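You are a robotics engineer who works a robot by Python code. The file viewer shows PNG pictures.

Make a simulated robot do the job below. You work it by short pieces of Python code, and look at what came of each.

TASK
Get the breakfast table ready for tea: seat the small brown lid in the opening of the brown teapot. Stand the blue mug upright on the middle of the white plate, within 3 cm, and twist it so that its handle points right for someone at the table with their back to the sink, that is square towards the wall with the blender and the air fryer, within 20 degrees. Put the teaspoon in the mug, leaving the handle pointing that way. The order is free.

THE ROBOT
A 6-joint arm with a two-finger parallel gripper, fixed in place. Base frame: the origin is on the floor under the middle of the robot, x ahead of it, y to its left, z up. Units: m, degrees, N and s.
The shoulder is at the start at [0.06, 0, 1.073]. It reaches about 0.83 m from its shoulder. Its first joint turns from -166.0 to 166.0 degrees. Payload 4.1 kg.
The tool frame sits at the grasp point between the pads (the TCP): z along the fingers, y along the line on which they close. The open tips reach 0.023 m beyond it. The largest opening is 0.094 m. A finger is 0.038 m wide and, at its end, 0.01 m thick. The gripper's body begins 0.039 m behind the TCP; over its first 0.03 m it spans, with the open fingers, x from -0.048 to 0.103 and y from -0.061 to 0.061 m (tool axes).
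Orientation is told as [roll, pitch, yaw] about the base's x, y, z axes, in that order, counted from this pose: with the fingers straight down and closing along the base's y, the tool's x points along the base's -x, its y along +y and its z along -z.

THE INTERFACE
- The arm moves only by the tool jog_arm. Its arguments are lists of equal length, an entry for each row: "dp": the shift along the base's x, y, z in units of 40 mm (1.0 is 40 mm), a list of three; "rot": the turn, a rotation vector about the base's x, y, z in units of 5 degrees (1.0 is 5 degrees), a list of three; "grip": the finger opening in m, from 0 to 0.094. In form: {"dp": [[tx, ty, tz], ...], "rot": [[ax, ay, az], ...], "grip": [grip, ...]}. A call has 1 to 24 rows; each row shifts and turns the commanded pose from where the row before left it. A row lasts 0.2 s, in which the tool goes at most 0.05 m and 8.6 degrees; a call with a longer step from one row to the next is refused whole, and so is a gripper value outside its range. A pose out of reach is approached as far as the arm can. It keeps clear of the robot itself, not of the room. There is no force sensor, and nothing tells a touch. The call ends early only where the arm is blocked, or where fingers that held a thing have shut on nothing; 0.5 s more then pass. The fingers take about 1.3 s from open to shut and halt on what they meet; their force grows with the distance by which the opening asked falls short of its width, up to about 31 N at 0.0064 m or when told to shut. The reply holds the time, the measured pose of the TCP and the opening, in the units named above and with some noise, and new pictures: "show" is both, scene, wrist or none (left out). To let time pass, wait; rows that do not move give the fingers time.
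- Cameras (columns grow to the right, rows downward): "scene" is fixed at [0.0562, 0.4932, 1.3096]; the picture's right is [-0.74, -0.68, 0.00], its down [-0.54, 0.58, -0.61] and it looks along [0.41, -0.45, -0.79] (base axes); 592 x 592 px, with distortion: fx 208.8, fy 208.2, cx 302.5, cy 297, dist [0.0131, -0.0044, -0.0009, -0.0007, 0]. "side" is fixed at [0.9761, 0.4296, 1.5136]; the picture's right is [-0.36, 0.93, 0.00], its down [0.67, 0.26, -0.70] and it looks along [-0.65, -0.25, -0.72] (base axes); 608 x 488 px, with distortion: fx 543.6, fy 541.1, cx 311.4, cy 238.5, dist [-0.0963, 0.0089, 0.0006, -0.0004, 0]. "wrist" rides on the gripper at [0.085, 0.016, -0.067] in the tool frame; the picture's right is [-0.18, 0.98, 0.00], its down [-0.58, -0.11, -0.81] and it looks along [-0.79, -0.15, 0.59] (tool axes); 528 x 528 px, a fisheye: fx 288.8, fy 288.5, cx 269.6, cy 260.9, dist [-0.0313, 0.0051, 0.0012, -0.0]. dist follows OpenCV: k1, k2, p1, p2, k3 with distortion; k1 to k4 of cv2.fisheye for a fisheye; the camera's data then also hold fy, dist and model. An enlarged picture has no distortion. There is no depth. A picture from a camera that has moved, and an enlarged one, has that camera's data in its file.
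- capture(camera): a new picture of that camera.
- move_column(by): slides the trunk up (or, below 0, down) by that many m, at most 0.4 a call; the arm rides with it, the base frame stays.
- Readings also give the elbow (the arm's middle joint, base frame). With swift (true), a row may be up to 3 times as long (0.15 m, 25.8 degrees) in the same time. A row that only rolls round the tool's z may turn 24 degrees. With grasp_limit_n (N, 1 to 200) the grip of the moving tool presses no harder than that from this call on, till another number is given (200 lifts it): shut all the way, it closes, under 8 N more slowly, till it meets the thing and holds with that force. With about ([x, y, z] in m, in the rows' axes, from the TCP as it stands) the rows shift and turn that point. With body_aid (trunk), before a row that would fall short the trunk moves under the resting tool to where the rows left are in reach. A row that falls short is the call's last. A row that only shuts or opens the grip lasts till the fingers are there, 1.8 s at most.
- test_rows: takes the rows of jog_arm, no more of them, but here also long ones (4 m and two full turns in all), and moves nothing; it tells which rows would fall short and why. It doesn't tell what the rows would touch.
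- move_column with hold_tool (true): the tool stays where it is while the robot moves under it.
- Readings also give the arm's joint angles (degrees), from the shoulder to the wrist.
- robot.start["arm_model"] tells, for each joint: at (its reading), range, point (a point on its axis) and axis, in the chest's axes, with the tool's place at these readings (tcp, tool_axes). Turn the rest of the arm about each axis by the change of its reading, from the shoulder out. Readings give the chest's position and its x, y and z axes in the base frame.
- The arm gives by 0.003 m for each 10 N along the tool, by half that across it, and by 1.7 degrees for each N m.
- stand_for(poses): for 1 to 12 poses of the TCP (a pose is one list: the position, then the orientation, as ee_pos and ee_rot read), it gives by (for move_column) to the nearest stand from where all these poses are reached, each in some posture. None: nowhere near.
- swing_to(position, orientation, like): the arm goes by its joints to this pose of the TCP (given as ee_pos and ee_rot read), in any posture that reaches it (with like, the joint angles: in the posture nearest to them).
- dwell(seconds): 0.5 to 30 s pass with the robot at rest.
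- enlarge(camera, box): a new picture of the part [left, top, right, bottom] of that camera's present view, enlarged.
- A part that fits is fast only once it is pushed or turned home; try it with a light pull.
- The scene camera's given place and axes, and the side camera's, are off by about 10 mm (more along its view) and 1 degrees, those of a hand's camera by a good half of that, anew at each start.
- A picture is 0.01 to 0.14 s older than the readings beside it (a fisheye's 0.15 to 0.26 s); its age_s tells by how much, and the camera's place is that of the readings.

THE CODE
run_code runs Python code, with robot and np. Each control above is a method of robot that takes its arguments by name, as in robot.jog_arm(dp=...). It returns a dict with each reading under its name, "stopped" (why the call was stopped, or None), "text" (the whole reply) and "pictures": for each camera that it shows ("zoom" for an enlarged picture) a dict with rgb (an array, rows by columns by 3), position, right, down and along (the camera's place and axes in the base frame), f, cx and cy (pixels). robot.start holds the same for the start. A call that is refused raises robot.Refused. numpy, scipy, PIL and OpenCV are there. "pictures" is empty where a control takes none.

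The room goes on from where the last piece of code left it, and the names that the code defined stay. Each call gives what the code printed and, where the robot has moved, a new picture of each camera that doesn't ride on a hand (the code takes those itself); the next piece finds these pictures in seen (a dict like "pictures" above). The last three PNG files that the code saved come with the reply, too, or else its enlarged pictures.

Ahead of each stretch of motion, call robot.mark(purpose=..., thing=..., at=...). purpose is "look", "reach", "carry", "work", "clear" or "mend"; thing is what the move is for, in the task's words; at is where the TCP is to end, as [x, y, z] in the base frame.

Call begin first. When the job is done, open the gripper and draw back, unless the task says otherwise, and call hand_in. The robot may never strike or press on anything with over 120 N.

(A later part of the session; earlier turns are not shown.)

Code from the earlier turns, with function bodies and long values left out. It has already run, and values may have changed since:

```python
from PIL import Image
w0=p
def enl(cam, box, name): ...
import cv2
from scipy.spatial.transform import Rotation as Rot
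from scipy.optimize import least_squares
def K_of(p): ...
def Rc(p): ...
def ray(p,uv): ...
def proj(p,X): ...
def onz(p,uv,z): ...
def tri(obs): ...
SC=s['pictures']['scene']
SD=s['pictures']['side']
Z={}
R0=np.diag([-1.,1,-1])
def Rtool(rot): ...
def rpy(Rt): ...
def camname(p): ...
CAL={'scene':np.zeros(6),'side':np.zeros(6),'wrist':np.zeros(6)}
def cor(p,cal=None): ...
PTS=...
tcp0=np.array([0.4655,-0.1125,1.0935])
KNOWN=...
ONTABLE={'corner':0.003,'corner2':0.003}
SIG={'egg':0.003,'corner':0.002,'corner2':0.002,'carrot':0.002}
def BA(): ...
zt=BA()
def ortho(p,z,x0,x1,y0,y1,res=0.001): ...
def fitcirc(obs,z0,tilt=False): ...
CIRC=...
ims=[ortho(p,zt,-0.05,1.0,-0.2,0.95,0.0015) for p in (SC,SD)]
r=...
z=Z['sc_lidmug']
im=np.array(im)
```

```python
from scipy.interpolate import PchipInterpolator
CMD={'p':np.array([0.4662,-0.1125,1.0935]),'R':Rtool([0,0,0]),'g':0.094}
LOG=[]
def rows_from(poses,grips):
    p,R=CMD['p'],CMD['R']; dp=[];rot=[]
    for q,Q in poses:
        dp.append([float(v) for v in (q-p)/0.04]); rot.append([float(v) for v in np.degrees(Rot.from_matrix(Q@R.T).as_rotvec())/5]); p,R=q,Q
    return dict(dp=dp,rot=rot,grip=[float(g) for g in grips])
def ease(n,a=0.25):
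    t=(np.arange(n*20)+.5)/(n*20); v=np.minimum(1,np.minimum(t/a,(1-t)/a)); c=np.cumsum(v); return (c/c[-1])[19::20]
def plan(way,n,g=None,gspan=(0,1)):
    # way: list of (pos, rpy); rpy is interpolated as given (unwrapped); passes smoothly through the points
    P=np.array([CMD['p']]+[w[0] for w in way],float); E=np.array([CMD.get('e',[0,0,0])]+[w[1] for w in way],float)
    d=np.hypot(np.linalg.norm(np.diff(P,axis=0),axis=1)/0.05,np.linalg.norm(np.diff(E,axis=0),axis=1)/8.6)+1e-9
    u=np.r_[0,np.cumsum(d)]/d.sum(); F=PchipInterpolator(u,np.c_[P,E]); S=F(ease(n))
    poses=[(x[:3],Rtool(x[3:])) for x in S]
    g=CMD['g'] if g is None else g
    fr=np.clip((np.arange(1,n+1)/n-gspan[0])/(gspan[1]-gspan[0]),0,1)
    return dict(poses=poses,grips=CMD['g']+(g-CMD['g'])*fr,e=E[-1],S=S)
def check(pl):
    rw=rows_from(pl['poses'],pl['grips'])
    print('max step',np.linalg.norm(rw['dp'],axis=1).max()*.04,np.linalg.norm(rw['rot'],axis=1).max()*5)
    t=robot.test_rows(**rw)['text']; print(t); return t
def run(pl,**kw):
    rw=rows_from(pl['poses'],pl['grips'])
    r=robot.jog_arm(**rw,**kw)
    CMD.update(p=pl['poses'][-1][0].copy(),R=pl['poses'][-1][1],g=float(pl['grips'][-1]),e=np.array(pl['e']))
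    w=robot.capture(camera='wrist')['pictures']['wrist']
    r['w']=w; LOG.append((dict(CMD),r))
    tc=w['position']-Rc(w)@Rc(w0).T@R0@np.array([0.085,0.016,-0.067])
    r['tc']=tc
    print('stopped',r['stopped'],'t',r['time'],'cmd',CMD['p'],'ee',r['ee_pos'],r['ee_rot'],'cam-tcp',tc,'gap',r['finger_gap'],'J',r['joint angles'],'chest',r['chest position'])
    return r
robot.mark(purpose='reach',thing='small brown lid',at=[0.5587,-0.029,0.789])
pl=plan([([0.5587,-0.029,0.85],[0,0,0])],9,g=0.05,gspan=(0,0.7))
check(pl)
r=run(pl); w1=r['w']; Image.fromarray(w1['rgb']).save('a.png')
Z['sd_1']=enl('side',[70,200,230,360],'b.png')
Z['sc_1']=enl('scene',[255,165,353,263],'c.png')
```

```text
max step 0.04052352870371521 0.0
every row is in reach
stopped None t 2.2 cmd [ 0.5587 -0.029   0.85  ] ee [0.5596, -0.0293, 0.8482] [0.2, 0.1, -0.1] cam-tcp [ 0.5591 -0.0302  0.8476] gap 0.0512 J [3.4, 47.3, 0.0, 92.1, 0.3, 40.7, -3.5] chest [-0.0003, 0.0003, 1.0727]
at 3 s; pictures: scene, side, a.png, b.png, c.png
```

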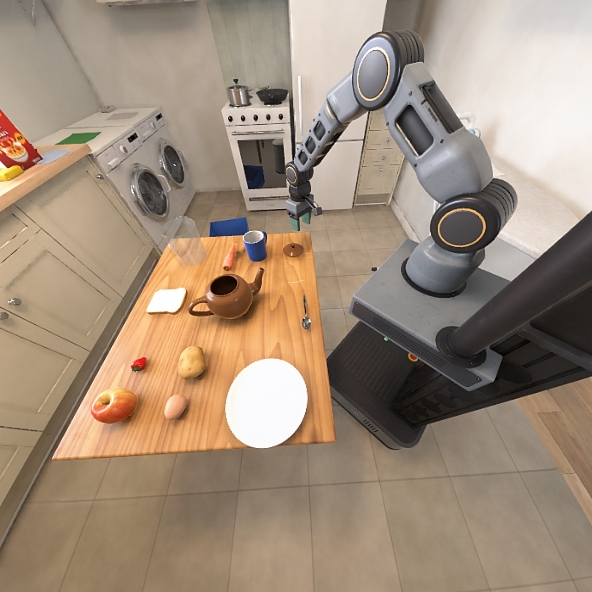

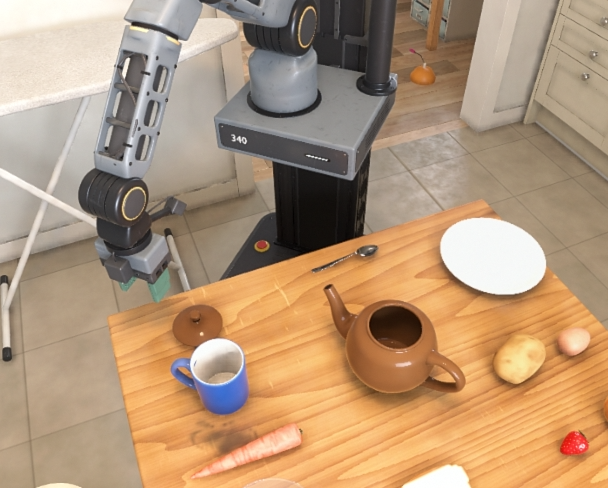

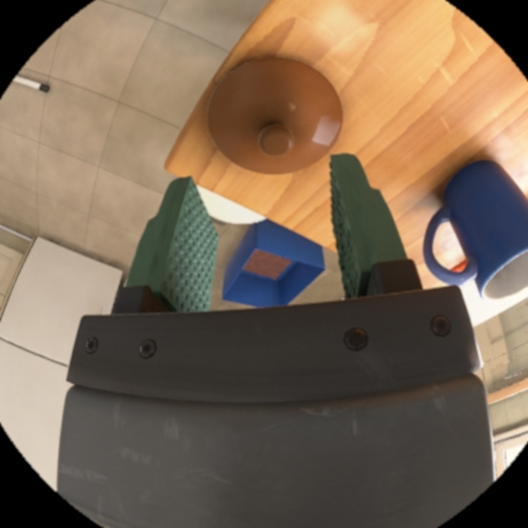

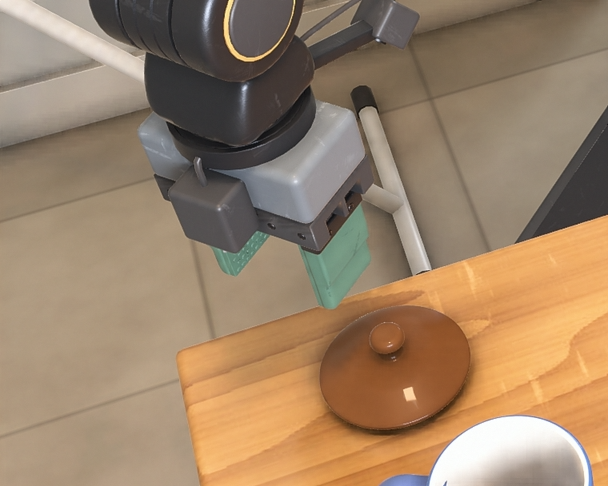

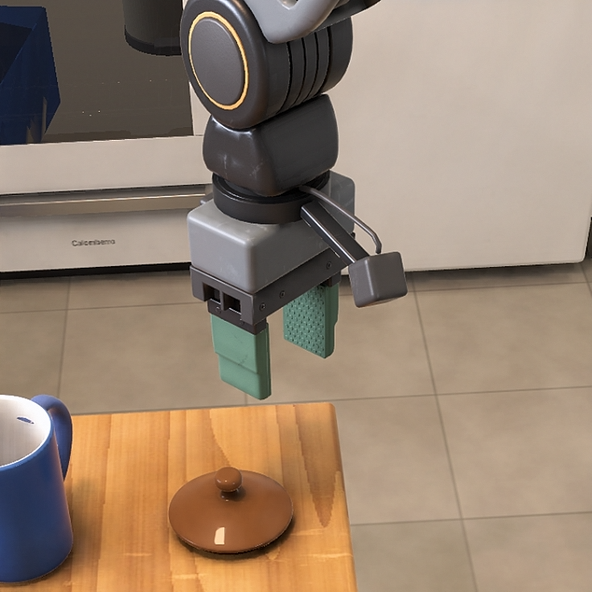

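```python
print('knob',tri([(cor(Z['sd_1']),(387,337)),(cor(Z['sc_1']),(228,478))]))
print('in w1',onz(cor(w1),(275,140),0.776))
w1b=robot.capture(camera='wrist')['pictures']['wrist']; Image.fromarray(w1b['rgb']).save('a.png'); print(w1b['position'],w1['position'])
Z['sd_1b']=enl('side',[110,255,260,375],'b.png')
Z['w1_lid']=enl('wrist',[270,30,450,210],'c.png')
```

```text
knob (array([0.5538, 0.018 , 0.7744]), [0.0073335800510515425, 0.007333580051051439])
in w1 [ 0.5565 -0.026   0.776 ]
[ 0.4738 -0.0146  0.915 ] [ 0.4742 -0.0143  0.9148]
at 3 s; pictures: a.png, b.png, c.png
```

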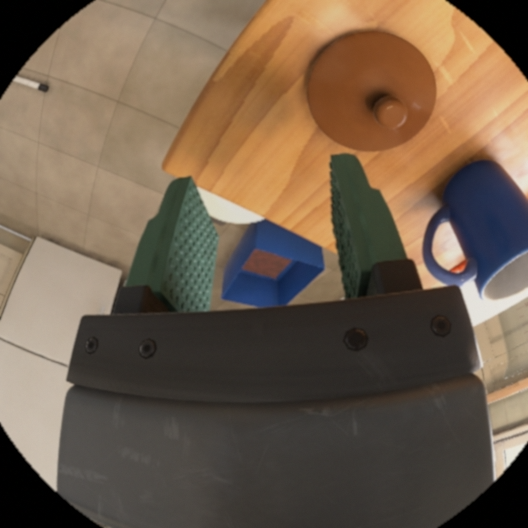

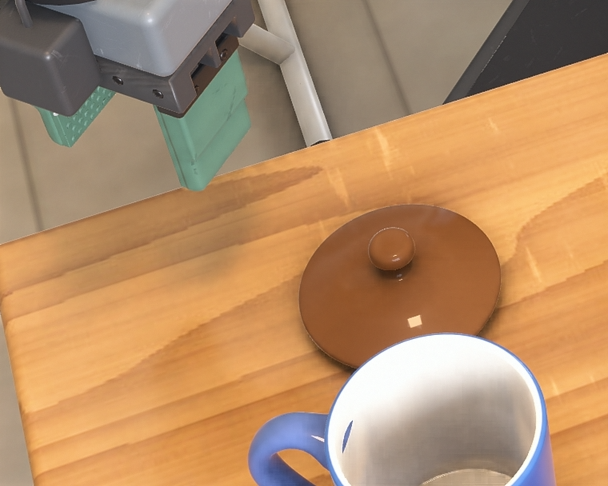

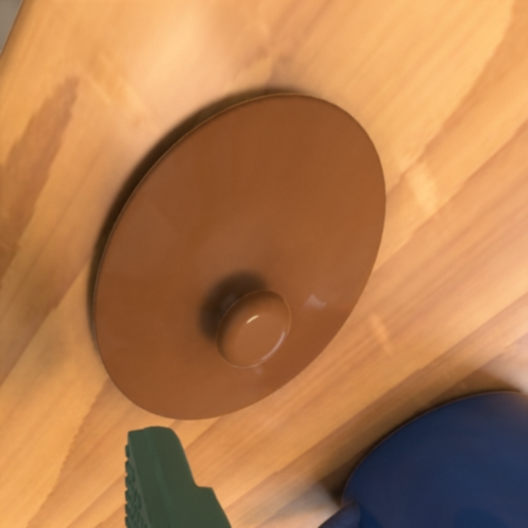

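```python
import time
print('knob',tri([(cor(Z['sd_1b']),(391,248)),(cor(Z['w1_lid']),(254,329))]))
time.sleep(0.3)
Z['sc_1c']=enl('scene',[235,195,333,293],'a.png')
Z['sd_1c']=enl('side',[110,255,260,375],'b.png')
Z['w1_lidc']=enl('wrist',[270,30,450,210],'c.png')
print(Z['w1_lidc']['position'])
```

```text
knob (array([0.5428, 0.0492, 0.7668]), [0.010499191355111941, 0.01049919135511197])
[ 0.4738 -0.0146  0.915 ]
at 3 s; pictures: a.png, b.png, c.png
```

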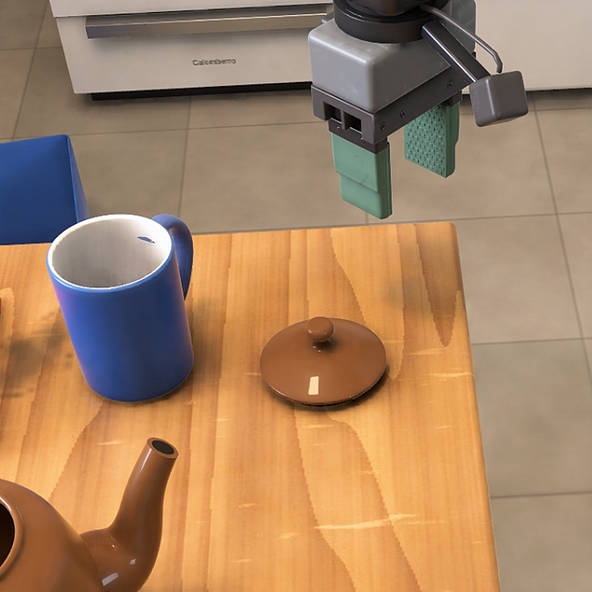

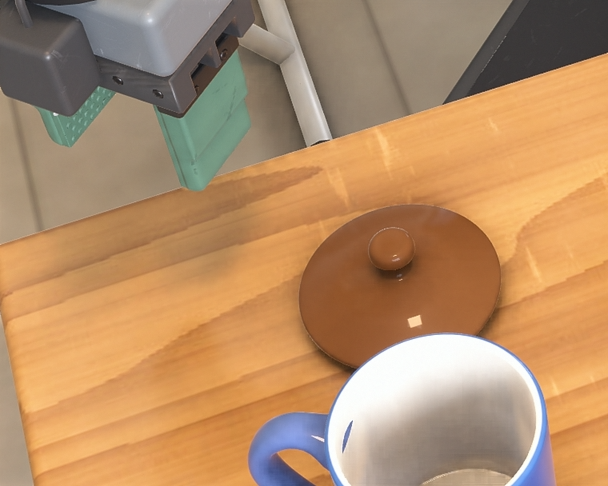

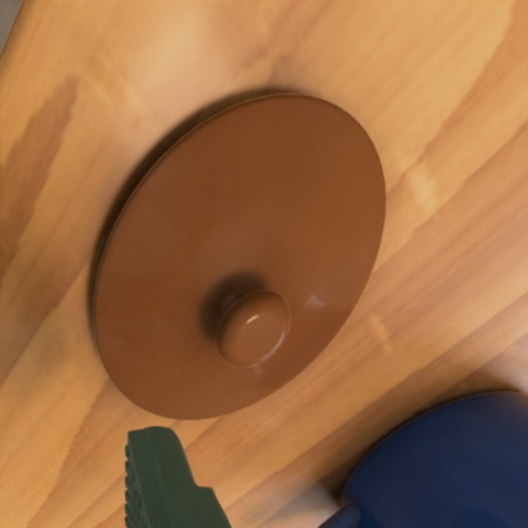

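```python
print('knob',tri([(cor(Z['sd_1c']),(391,248)),(cor(Z['sc_1c']),(320,328))]))
r=robot.dwell(seconds=0.5); print(r['text'])
Z['sc_1c']=enl('scene',[235,195,333,293],'a.png')
Z['sd_1c']=enl('side',[110,255,260,375],'b.png')
Z['w1_lidc']=enl('wrist',[300,20,480,200],'c.png')
w1b=robot.capture(camera='wrist')['pictures']['wrist']
print(Z['w1_lidc']['position'])
```

```text
knob (array([0.5423, 0.0632, 0.7765]), [0.0009816018458686125, 0.0009816018458686736])
time: 3.2
ee_pos: [0.5593, -0.0296, 0.8486]
ee_rot: [0.2, 0.0, -0.1]
finger_gap: 0.0512
joint angles: [3.4, 47.2, 0.0, 92.3, 0.4, 40.6, -3.6]
elbow: [0.3129, -0.0183, 1.2584]
trunk travel left (down, up): [-0.503, 0.087]
chest position: [-0.0004, 0.0003, 1.0727]
chest axes: [[1.0, 0.0, 0.0], [0.0, 1.0, -0.0001], [0.0, 0.0001, 1.0]]
[ 0.4738 -0.0146  0.9151]
at 3 s; pictures: scene, side, a.png, b.png, c.png
```

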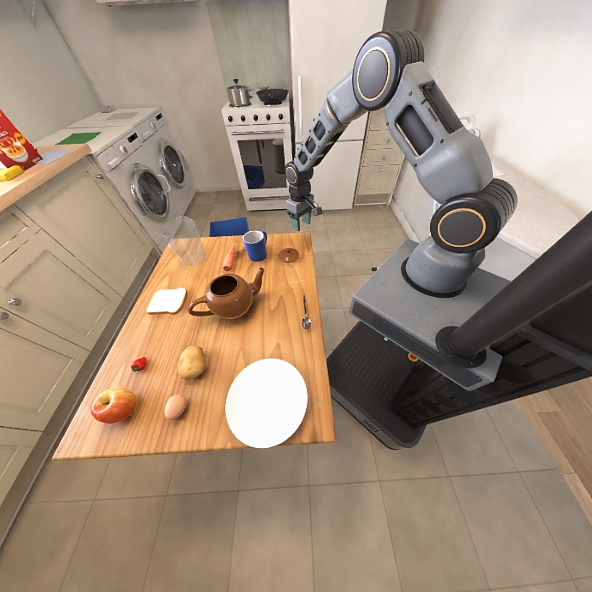

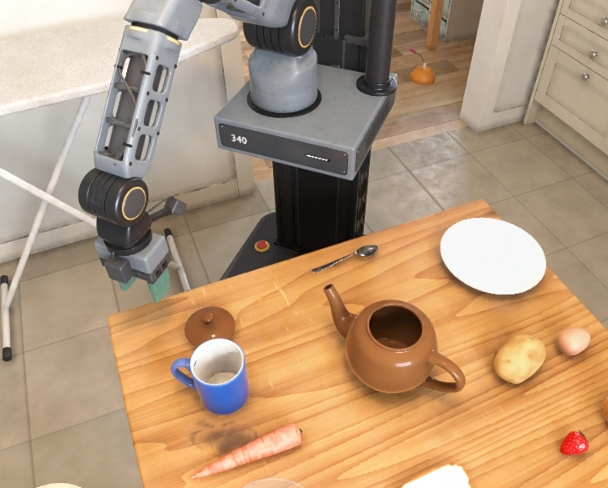

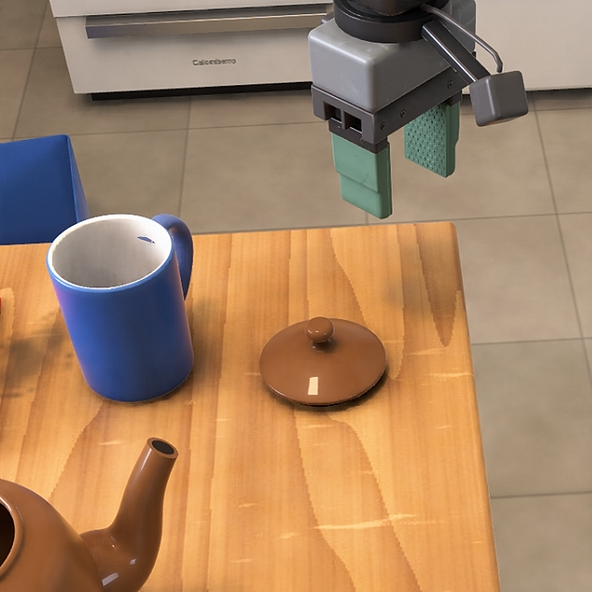

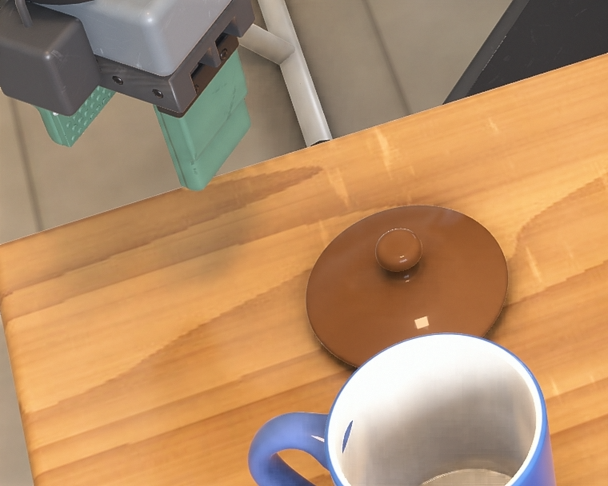

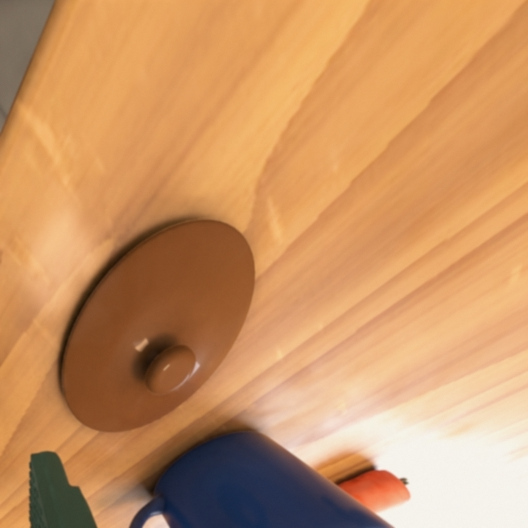

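```python
PTS['knob2']=[(Z['sd_1c'],(398.5,249.5)),(Z['sc_1c'],(319.5,329)),(Z['w1_lidc'],(171,370))]
tcp1=np.array([0.559,-0.030,0.8483])
PTS['gA']=[(Z['sd_1c'],(68,148)),(Z['sc_1c'],(404,156)),(w1b,(219,237))]
PTS['gB']=[(Z['sc_1c'],(445,177)),(w1b,(191,177))]
PTS['gD']=[(Z['sc_1c'],(392,214)),(w1b,(331,155))]
PTS['gC']=[(Z['sd_1c'],(181,185))]
KNOWN.update({'gA':tcp1+[0.0182,-0.0256,-0.023],'gB':tcp1+[-0.0182,-0.0256,-0.023],'gC':tcp1+[0.0182,0.0256,-0.023],'gD':tcp1+[-0.0182,0.0256,-0.023]})
PTS['corner'].append((w1b,(164,169)))
PTS['carrot'].append((Z['w1_lidc'],(405,481)))
zt=BA()
for k,(o,z0) in CIRC.items(): print(k,fitcirc(o,z0))
print(fitcirc([(Z['w1_lidc'],[(62,378),(200,220),(255,272),(110,431)]),(Z['sc_1c'],[(260,364),(386,355),(320,405)]),(Z['sd_1c'],[(306,300),(420,205),(508,275)])],0.75))
```

```text
scene [-0.005   0.0047 -0.0152] [-0.1874 -0.7357  1.1482]
side [-0.0003 -0.0003  0.0063] [ 0.1488 -0.4115 -0.2939]
wrist [0.0004 0.0037 0.0064] [ 0.463   0.2042 -0.241 ]
table 0.735413501680894 0.0033285559036919125 cost 11.420639171656244
knob [ 0.5593 -0.0278  0.7736] [0.0011 0.0012 0.0015] [0.0002 0.0005 0.0006]
corner [ 0.5849 -0.118   0.7356] [0.0016 0.0018 0.0023] [0.0004 0.0003 0.0008 0.0013]
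spout [0.4666 0.2511 0.8535] [0.0017 0.0016 0.0018] [0. 0.]
sp_end [0.356  0.1789 0.7413] [0.0016 0.0017 0.002 ] [0.0002 0.0002]
sp_neck [0.2911 0.2433 0.752 ] [0.0018 0.0019 0.0022] [0.0002 0.0002]
sp_tip [0.2574 0.2775 0.7493] [0.0019 0.0021 0.0024] [0.0002 0.0002]
corner2 [0.022  0.4441 0.7352] [0.0033 0.0033 0.0036] [0. 0.]
egg [0.3529 0.6484 0.7589] [0.0038 0.0036 0.0049] [0.0007 0.0007]
fA [ 0.4846 -0.1598  1.0704] [0.0009 0.0009 0.0009] [0.0001 0.0002 0.0002]
fB [ 0.4478 -0.1598  1.0704] [0.0009 0.001  0.0009] [0.     0.0001 0.0001]
carrot [0.6613 0.2844 0.7525] [0.0026 0.0023 0.0026] [0.0004 0.001  0.0008]
fC [ 0.4838 -0.0651  1.0708] [0.001  0.0009 0.001 ] [0.0001 0.0001]
fD [ 0.4478 -0.0648  1.0708] [0.001 0.001 0.001] [0.0002 0.0002]
knob2 [0.5415 0.0674 0.774 ] [0.0011 0.0011 0.0013] [0.0001 0.0001 0.0001]
gA [ 0.577  -0.0568  0.825 ] [0.0009 0.0009 0.001 ] [0.0003 0.0006 0.0007]
gB [ 0.54   -0.0565  0.8252] [0.001  0.001  0.0012] [0.0004 0.0004]
gD [ 0.5399 -0.0036  0.8249] [0.001  0.0009 0.0011] [0. 0.]
gC [ 0.5766 -0.004   0.8254] [0.0011 0.0011 0.0013] 
mug (array([0.6399, 0.1473, 0.8331, 0.0399]), 0.0012134139570049165)
lid (array([ 0.5592, -0.0277,  0.7462,  0.0434]), 0.0006680111617239749)
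pot_in (array([0.4999, 0.3696, 0.8533, 0.0383]), 0.0006050468082351701)
pot_out (array([0.5   , 0.3693, 0.8529, 0.0429]), 0.0008025679174957779)
plate (array([0.2023, 0.4881, 0.7593, 0.0999]), 0.0004726917222215978)
plate_in (array([0.2016, 0.489 , 0.745 , 0.0535]), 0.00025317875316671504)
(array([0.5413, 0.0672, 0.7469, 0.0428]), 0.00038488229436068184)
at 3 s; pictures: none, as the robot has not moved
```

```python
robot.mark(purpose='reach',thing='small brown lid',at=[0.5415,0.0674,0.787])
pl=plan([([0.5435,0.057,0.835],[0,0,0]),([0.5413,0.068,0.812],[0,0,0]),([0.5413,0.068,0.7885],[0,0,0])],8,g=0.045,gspan=(0,0.3))
check(pl)
r=run(pl); w2=r['w']; Image.fromarray(w2['rgb']).save('a.png')
Z['w2']=enl('wrist',[170,110,370,310],'b.png')
Z['sc_2']=enl('scene',[240,195,338,293],'c.png')
```

```text
max step 0.024946719668073915 0.0
every row is in reach
stopped None t 5.2 cmd [0.5413 0.068  0.7885] ee [0.5397, 0.0664, 0.7891] [0.1, 0.0, -0.1] cam-tcp [0.5407 0.0671 0.7888] gap 0.0454 J [-8.0, 53.4, 0.0, 93.8, 0.2, 32.8, 7.9] chest [-0.0004, 0.0003, 1.0727]
at 5 s; pictures: scene, side, a.png, b.png, c.png
```

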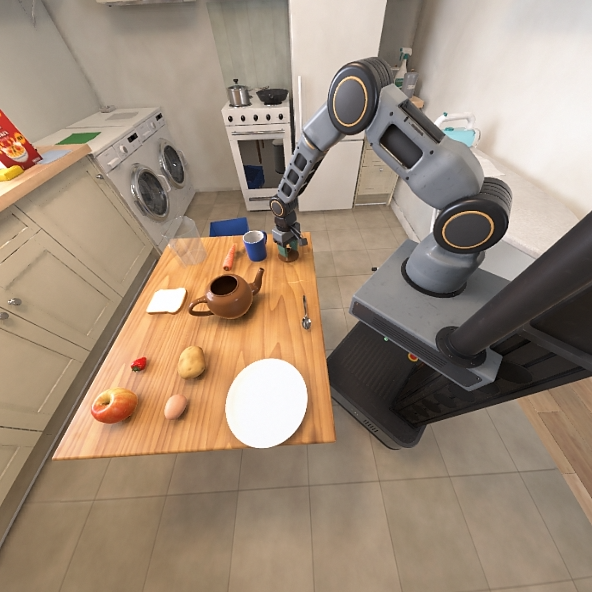

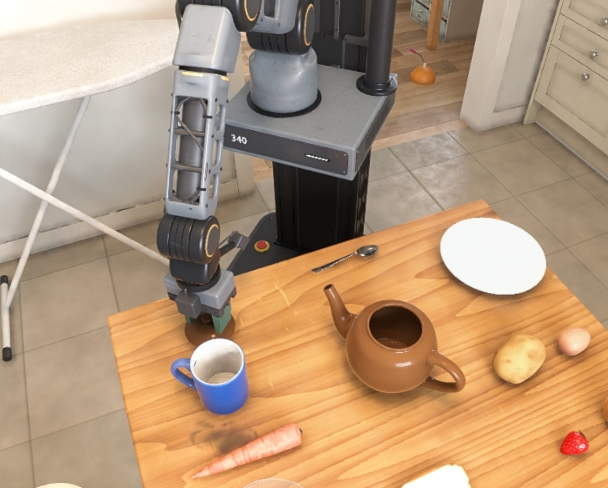

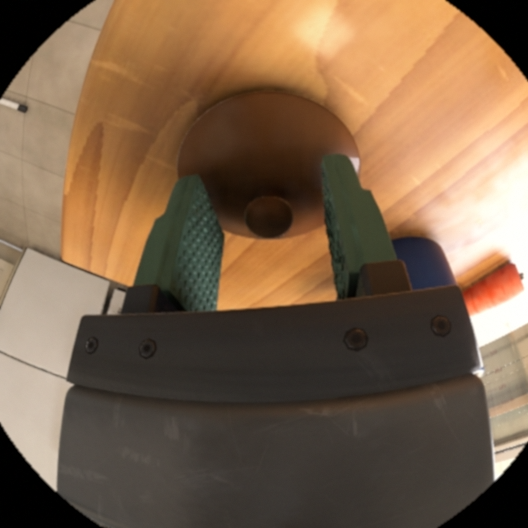

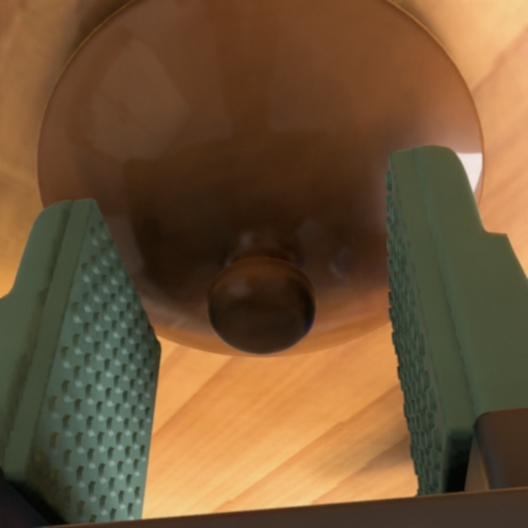

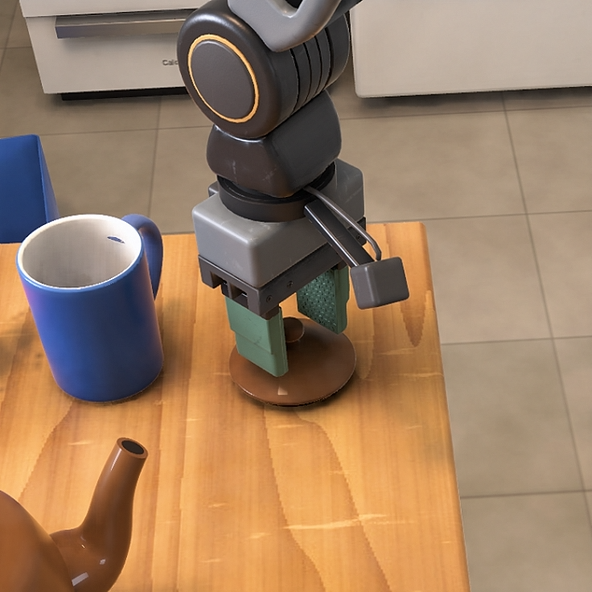

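```python
print(onz(cor(Z['w2']),(262,304),0.774))
def grip(g,**kw):
    pl=dict(poses=[(CMD['p'].copy(),CMD['R'])],grips=[g],e=CMD['e'])
    return run(pl,**kw)
r=grip(0.0,grasp_limit_n=18)
Z['w3']=enl('wrist',[160,70,380,290],'a.png')
if 0.011<r['finger_gap']<0.021:
    robot.mark(purpose='carry',thing='small brown lid',at=[0.4995,0.3695,0.897])
    pl=plan([([0.540,0.072,0.83],[0,0,0]),([0.525,0.17,0.935],[0,0,0]),([0.506,0.32,0.955],[0,0,0]),([0.4995,0.3695,0.932],[0,0,0])],14)
    if 'every row' in check(pl):
        r=run(pl); w4=r['w']
        Z['w4']=enl('wrist',[130,20,410,300],'a.png')
        Z['sc_4']=enl('scene',[175,225,273,323],'b.png')
        Z['sd_4']=enl('side',[330,255,470,367],'c.png')
```

```text
[0.5411 0.0679 0.774 ]
stopped None t 6.7 cmd [0.5413 0.068  0.7885] ee [0.5399, 0.0666, 0.7889] [0.1, 0.0, -0.1] cam-tcp [0.5408 0.0673 0.7886] gap 0.019 J [-8.0, 53.4, 0.0, 93.8, 0.2, 32.7, 8.0] chest [-0.0004, 0.0003, 1.0727]
max step 0.042028803890786864 0.0
every row is in reach
stopped None t 9.9 cmd [0.4995 0.3695 0.932 ] ee [0.5005, 0.3694, 0.931] [0.1, 0.0, -0.1] cam-tcp [0.5007 0.3695 0.9312] gap 0.019 J [-40.1, 50.6, 0.0, 69.1, 0.0, 60.3, 40.1] chest [-0.0003, 0.0004, 1.0727]
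at 10 s; pictures: scene, side, a.png, b.png, c.png
```

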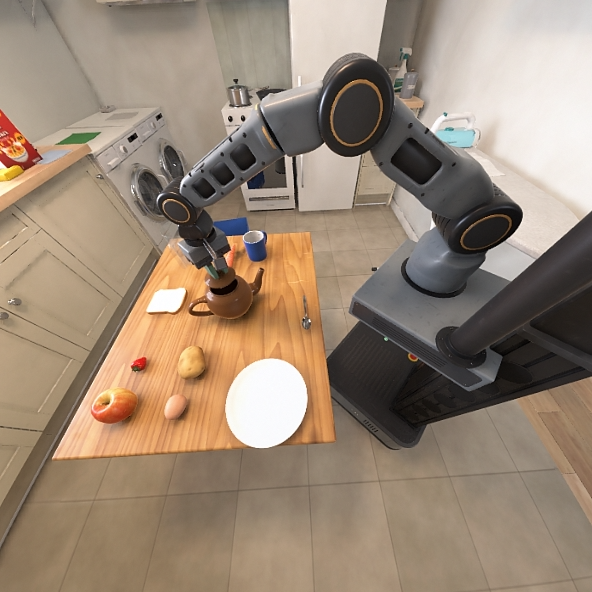

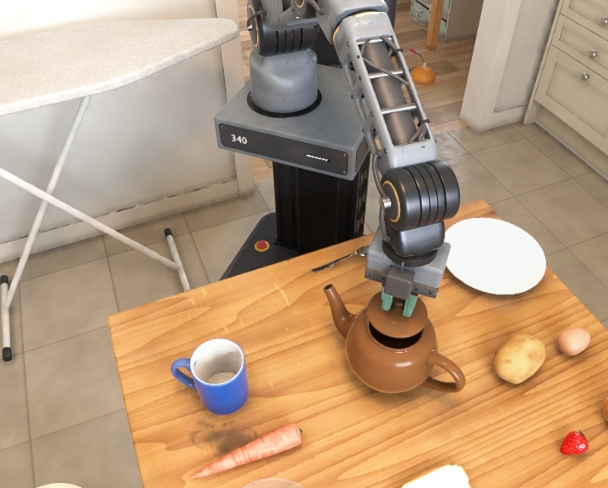

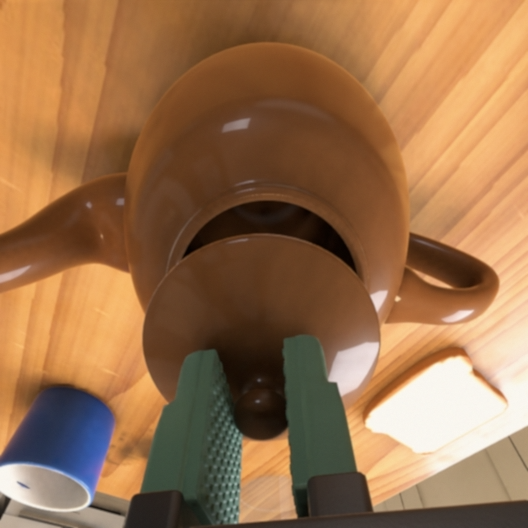

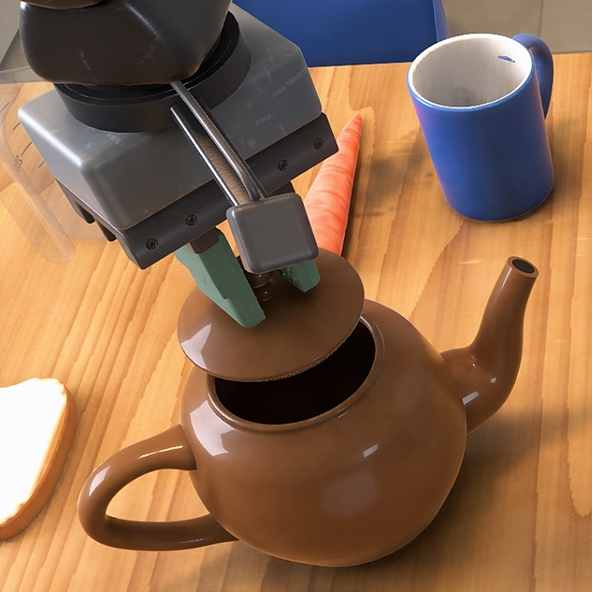

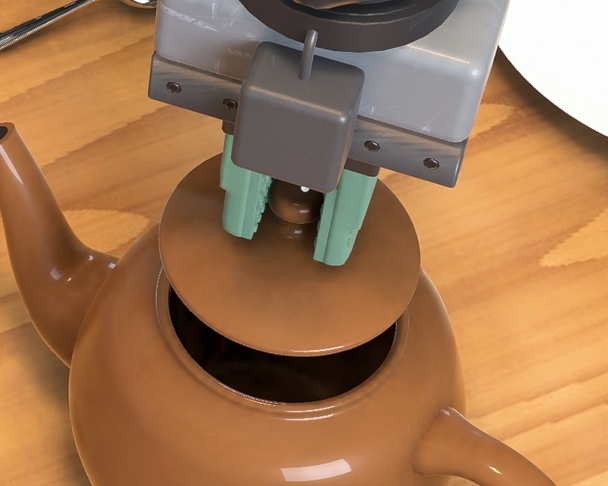

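```python
lid4=[(Z['w4'],[(143,333),(255,234),(380,335),(180,263),(340,260),(160,392),(365,385)]),
      (Z['sc_4'],[(177,330),(250,382),(364,297),(205,371),(325,360),(345,260),(192,292)]),
      (Z['sd_4'],[(159,235),(300,356),(420,262),(190,308),(385,331),(185,178),(400,203)])]
pot4=[(Z['w4'],[(186,252),(215,216),(265,201),(315,215),(350,255)]),
      (Z['sc_4'],[(215,385),(235,415),(275,424),(335,406),(376,352)]),
      (Z['sd_4'],[(168,300),(185,350),(230,387),(295,403),(360,384),(396,330)])]
print(fitcirc(lid4,0.89),fitcirc(lid4,0.89,True)); print(fitcirc(pot4,0.853))
L=fitcirc(lid4,0.89)[0]; Pq=fitcirc(pot4,0.853)[0]
for a,b in zip(lid4,pot4): print(fitcirc([a],L[2]),fitcirc([b],Pq[2]))
def drawc(p,circs,name):
    im=p['rgb'].copy(); a=np.linspace(0,2*np.pi,60)
    for c,col in circs:
        uv=proj(cor(p),np.c_[c[0]+c[3]*np.cos(a),c[1]+c[3]*np.sin(a),np.full(60,c[2])])
        for u in uv: cv2.circle(im,(int(round(u[0])),int(round(u[1]))),1,col,-1)
    Image.fromarray(im).resize((im.shape[1]*3//2,im.shape[0]*3//2),Image.LANCZOS).save(name)
for k,n in(('w4','a.png'),('sc_4','b.png'),('sd_4','c.png')): drawc(Z[k],[(L,(0,255,0)),(Pq,(0,255,255))],n)
```

```text
(array([0.5017, 0.3686, 0.8896, 0.0428]), 0.0006992113127061107) (array([ 0.5018,  0.3685,  0.8895,  0.0428, -0.0162, -0.0061]), 0.0006491042316730457)
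(array([0.5006, 0.3698, 0.855 , 0.0386]), 0.0008749498985108095)
(array([0.5024, 0.3695, 0.8896, 0.0428]), 0.00024407436141348862) (array([0.4997, 0.3722, 0.855 , 0.0375]), 0.0001662491433254352)
(array([0.5013, 0.3681, 0.8896, 0.0431]), 0.0005144546950539275) (array([0.5006, 0.3689, 0.855 , 0.0389]), 0.0003397147418532349)
(array([0.5015, 0.3682, 0.8896, 0.0429]), 0.00014547971896625034) (array([0.5003, 0.3692, 0.855 , 0.0388]), 8.006343189871618e-05)
at 10 s; pictures: a.png, b.png, c.png
```

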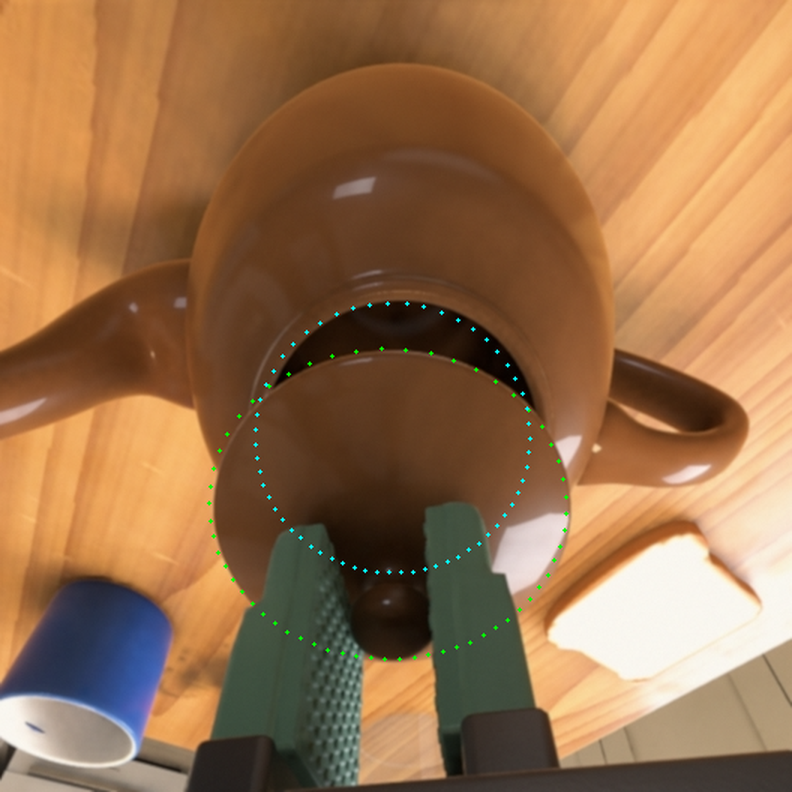

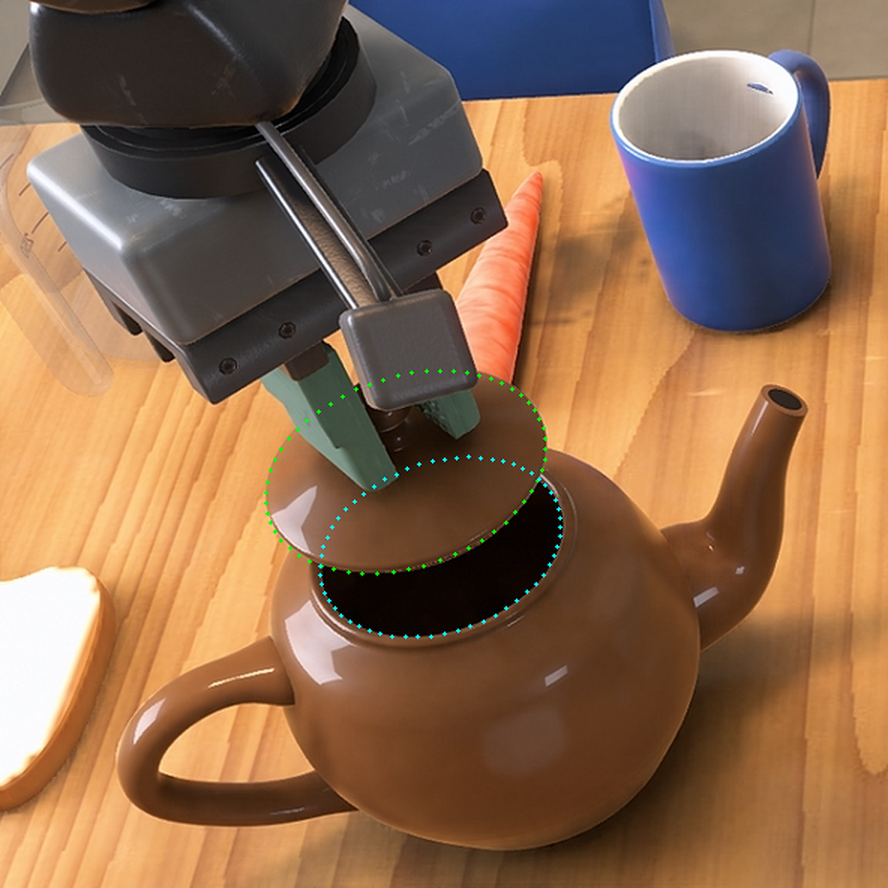

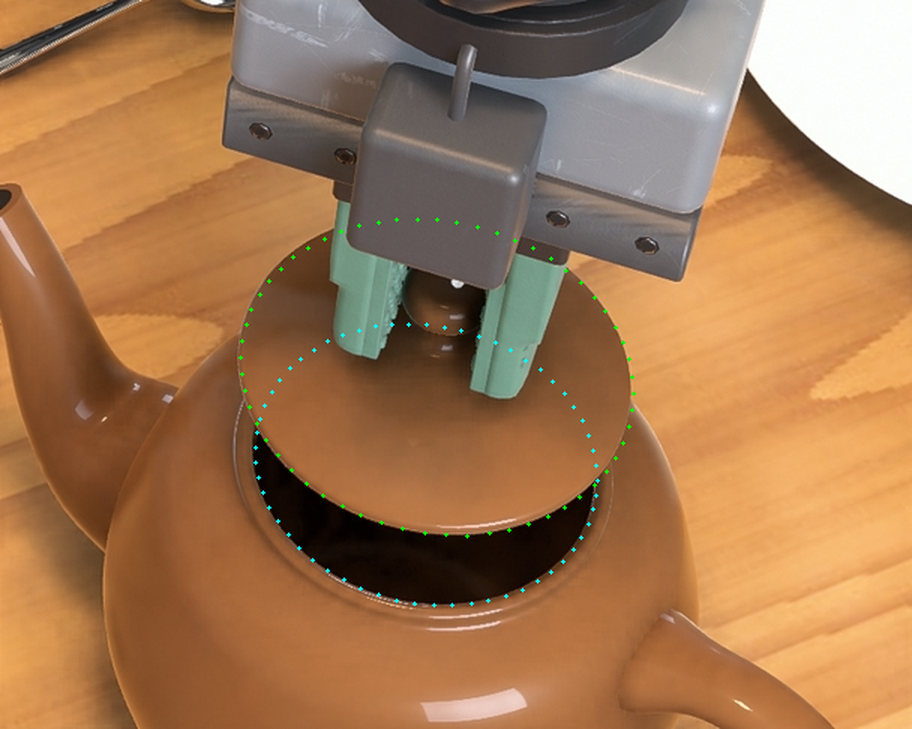

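```python
robot.mark(purpose='carry',thing='small brown lid',at=[0.4988,0.3706,0.897])
pl=plan([([0.4987,0.3706,0.914],[0,0,0]),([0.4987,0.3706,0.897],[0,0,0])],6)
r=run(pl)
Z['w5']=enl('wrist',[130,20,410,300],'a.png')
Z['sc_5']=enl('scene',[175,225,273,323],'b.png')
Z['sd_5']=enl('side',[330,255,470,367],'c.png')
```

```text
stopped None t 11.2 cmd [0.4987 0.3706 0.897 ] ee [0.4976, 0.3718, 0.8982] [0.1, 0.0, -0.1] cam-tcp [0.4998 0.3718 0.8971] gap 0.019 J [-40.2, 53.6, 0.0, 69.5, 0.1, 56.8, 40.2] chest [-0.0004, 0.0004, 1.0727]
at 11 s; pictures: scene, side, a.png, b.png, c.png
```

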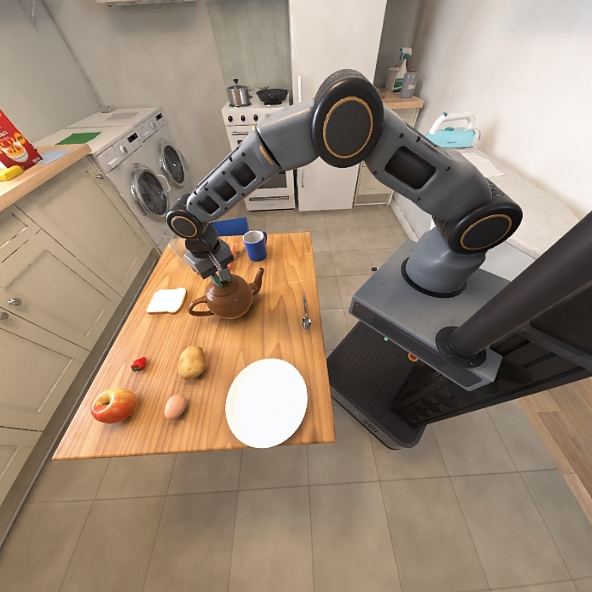

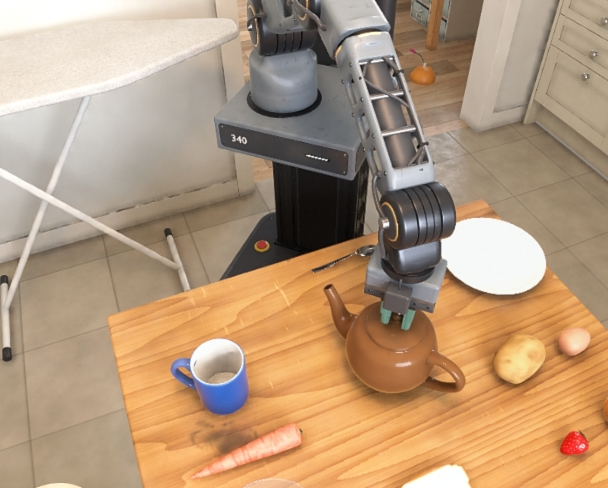

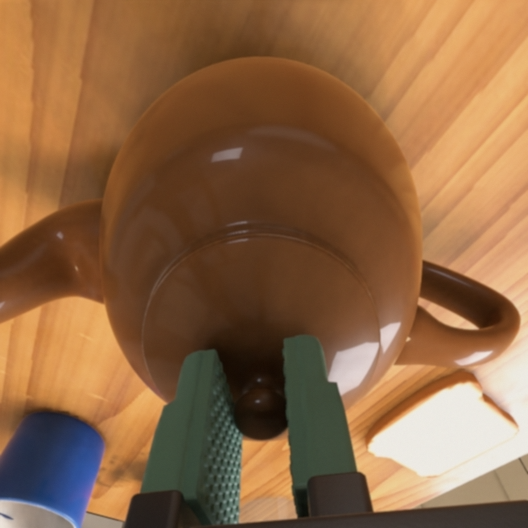

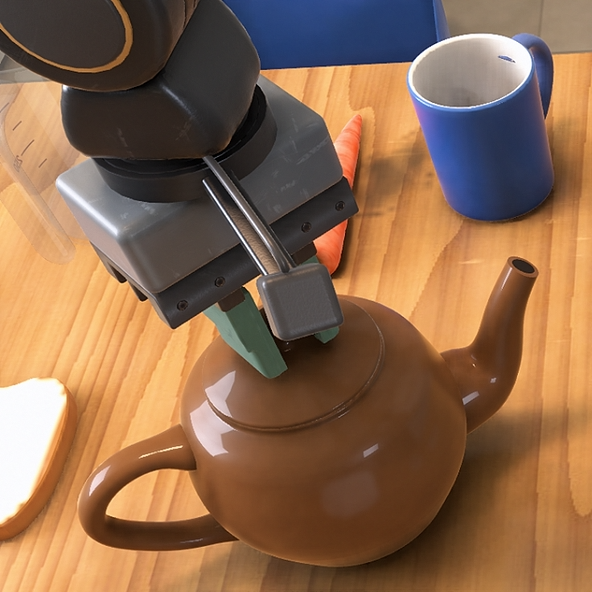

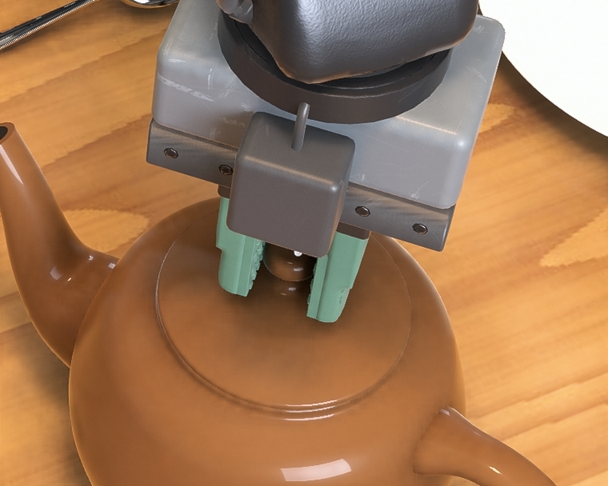

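```python
H=tri([(cor(Z['sd_lidmug']),(354,264)),(cor(Z['sc_lidmug']),(173,206)),(cor(Z['w4']),(23,485))]); M=fitcirc(*CIRC['mug'])[0]
d=H[0]-M[:3]; print(H,M,np.degrees(np.arctan2(d[1],d[0])))
robot.mark(purpose='work',thing='small brown lid',at=[0.4987,0.3706,0.8955])
r=run(plan([([0.4987,0.3706,0.895],[0,0,0])],1))
robot.mark(purpose='clear',thing='small brown lid',at=[0.4987,0.3706,0.8955])
r=grip(0.04)
robot.mark(purpose='reach',thing='blue mug',at=[0.640,0.147,0.813])
pl=plan([([0.502,0.365,0.93],[0,0,-2]),([0.565,0.265,0.95],[0,0,-38]),([0.632,0.16,0.92],[0,0,-73]),([0.6395,0.1473,0.885],[0,0,-77])],14,g=0.094,gspan=(0,0.5))
if 'every row' in check(pl):
    r=run(pl); w6=r['w']; Image.fromarray(w6['rgb']).save('a.png')
    Z['sc_6']=enl('scene',[195,190,310,305],'b.png')
    Z['sd_6']=enl('side',[130,280,300,416],'c.png')
```

```text
(array([0.6483, 0.1142, 0.8185]), [0.0007353928377969956, 8.477453193798782e-05, 0.0007730758331679384]) [0.6399 0.1473 0.8331 0.0399] -75.79084380314383
stopped None t 11.9 cmd [0.4987 0.3706 0.895 ] ee [0.4979, 0.3722, 0.8982] [0.1, -0.1, -0.1] cam-tcp [0.5001 0.3722 0.8971] gap 0.019 J [-40.2, 53.9, 0.0, 69.1, 0.0, 56.9, 40.3] chest [-0.0008, 0.0, 1.0728]
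stopped None t 12.8 cmd [0.4987 0.3706 0.895 ] ee [0.4995, 0.3714, 0.8939] [0.1, 0.0, 0.0] cam-tcp [0.5003 0.3714 0.8943] gap 0.0402 J [-40.2, 54.0, 0.0, 69.3, 0.0, 56.6, 40.3] chest [-0.0003, 0.0004, 1.0727]
max step 0.03090776257393416 9.362462342848277
every row is in reach
Traceback (most recent call last):
  File "code20", line 11, in <module>
    r=run(pl); w6=r['w']; Image.fromarray(w6['rgb']).save('a.png')
  File "code11", line 27, in run
    r=robot.jog_arm(**rw,**kw)
Refused: row 5 steps farther than a row can; nothing moved
at 13 s; pictures: scene, side
```

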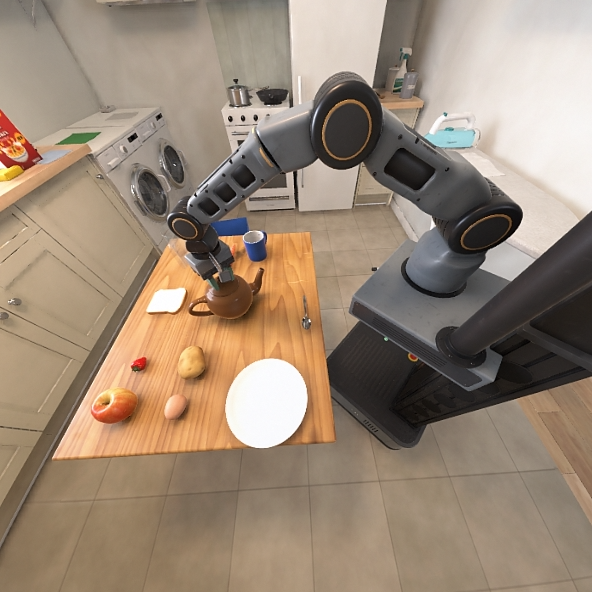

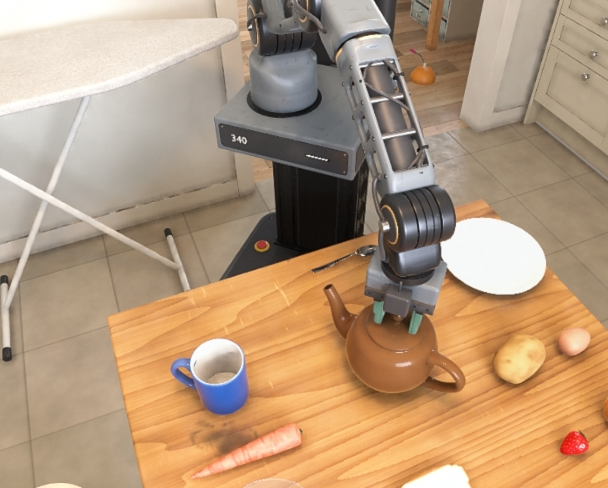

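```python
robot.mark(purpose='reach',thing='blue mug',at=[0.640,0.147,0.813])
pl=plan([([0.502,0.365,0.93],[0,0,-2]),([0.565,0.265,0.95],[0,0,-38]),([0.632,0.16,0.92],[0,0,-72]),([0.6395,0.1473,0.885],[0,0,-76])],16,g=0.094,gspan=(0,0.5))
if 'every row' in check(pl):
    r=run(pl); w6=r['w']; Image.fromarray(w6['rgb']).save('a.png')
    Z['sc_6']=enl('scene',[195,190,310,305],'b.png')
    Z['sd_6']=enl('side',[130,280,300,416],'c.png')
```

```text
max step 0.027079242055203286 8.100432434886882
every row is in reach
stopped None t 16.4 cmd [0.6395 0.1473 0.885 ] ee [0.6394, 0.1476, 0.8852] [0.0, 0.4, -76.0] cam-tcp [0.6392 0.1464 0.8851] gap 0.0937 J [-14.2, 59.7, 0.0, 60.2, 0.4, 60.0, 90.0] chest [-0.0003, 0.0003, 1.0727]
at 16 s; pictures: scene, side, a.png, b.png, c.png
```

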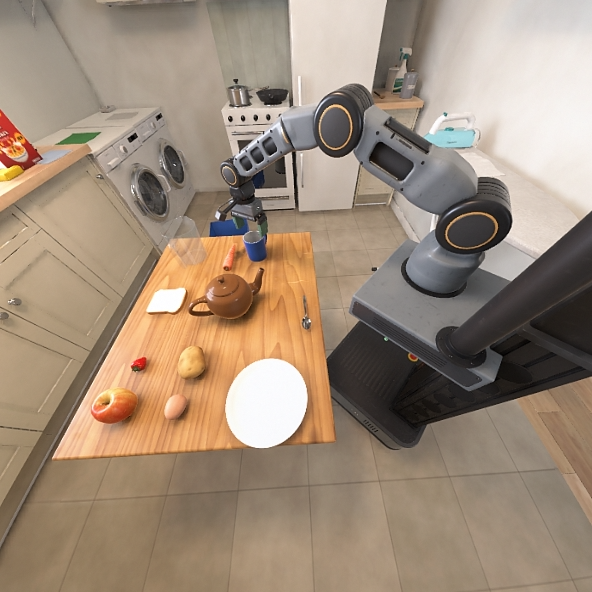

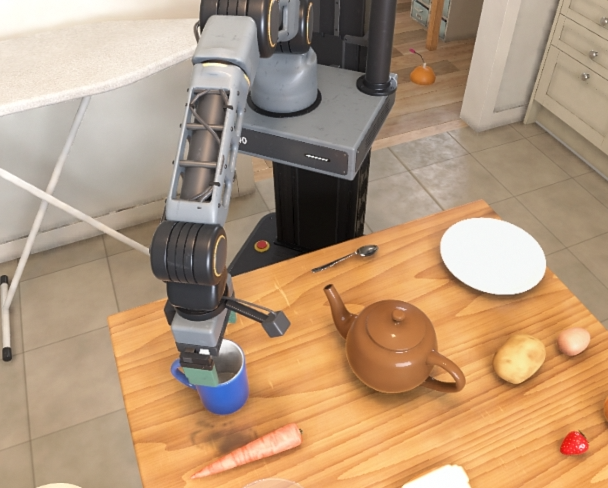

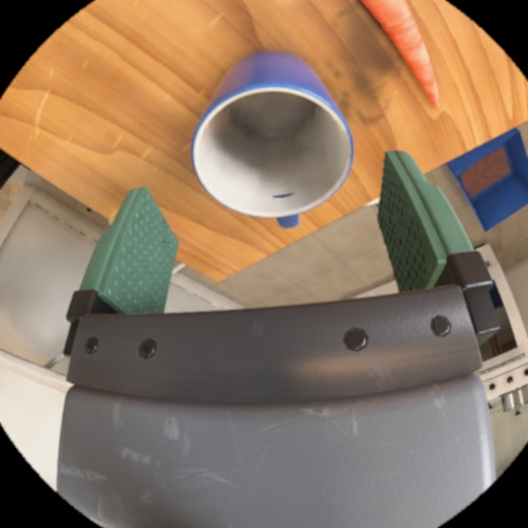

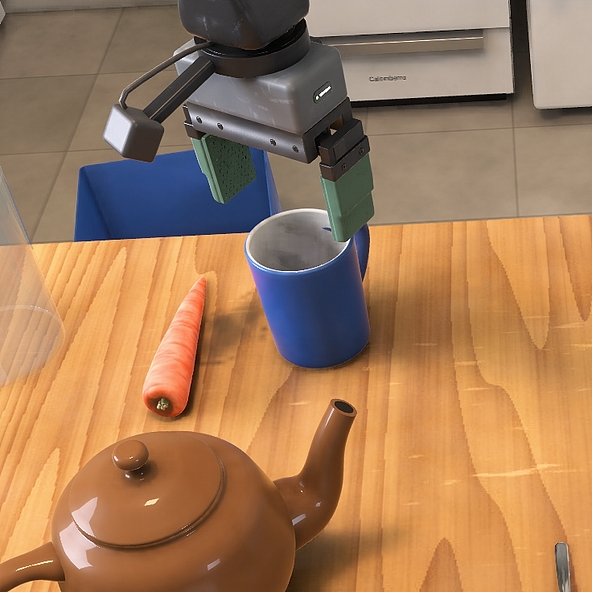

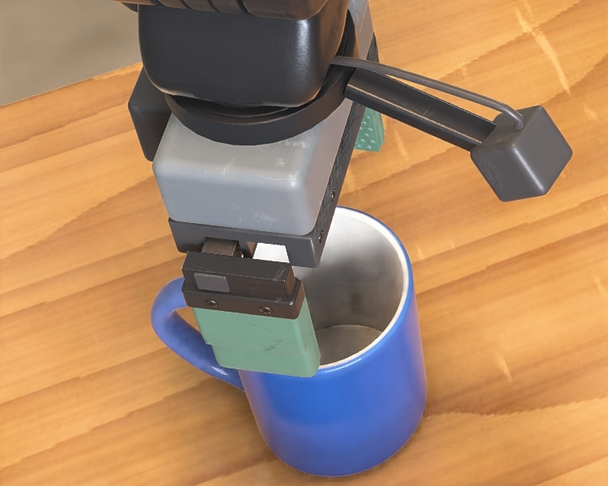

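```python
m6=[(w6,[(192,156),(354,153),(275,219),(270,85),(214,199),(333,198),(212,108),(330,105)])]
print(fitcirc(m6,0.833), fitcirc(m6+CIRC['mug'][0],0.833))
h=onz(cor(w6),(289,222),0.815); print(h, np.degrees(np.arctan2(h[1]-0.1473,h[0]-0.640)))
print(onz(cor(w6),(283,196),0.8185))
```

```text
(array([0.6416, 0.1478, 0.833 , 0.0398]), 0.00010400537892854568) (array([0.6405, 0.1474, 0.8328, 0.0399]), 0.0011668997618178203)
[0.6567 0.0885 0.815 ] -74.15739523905992
[0.6501 0.1139 0.8185]
at 16 s; pictures: none, as the robot has not moved
```

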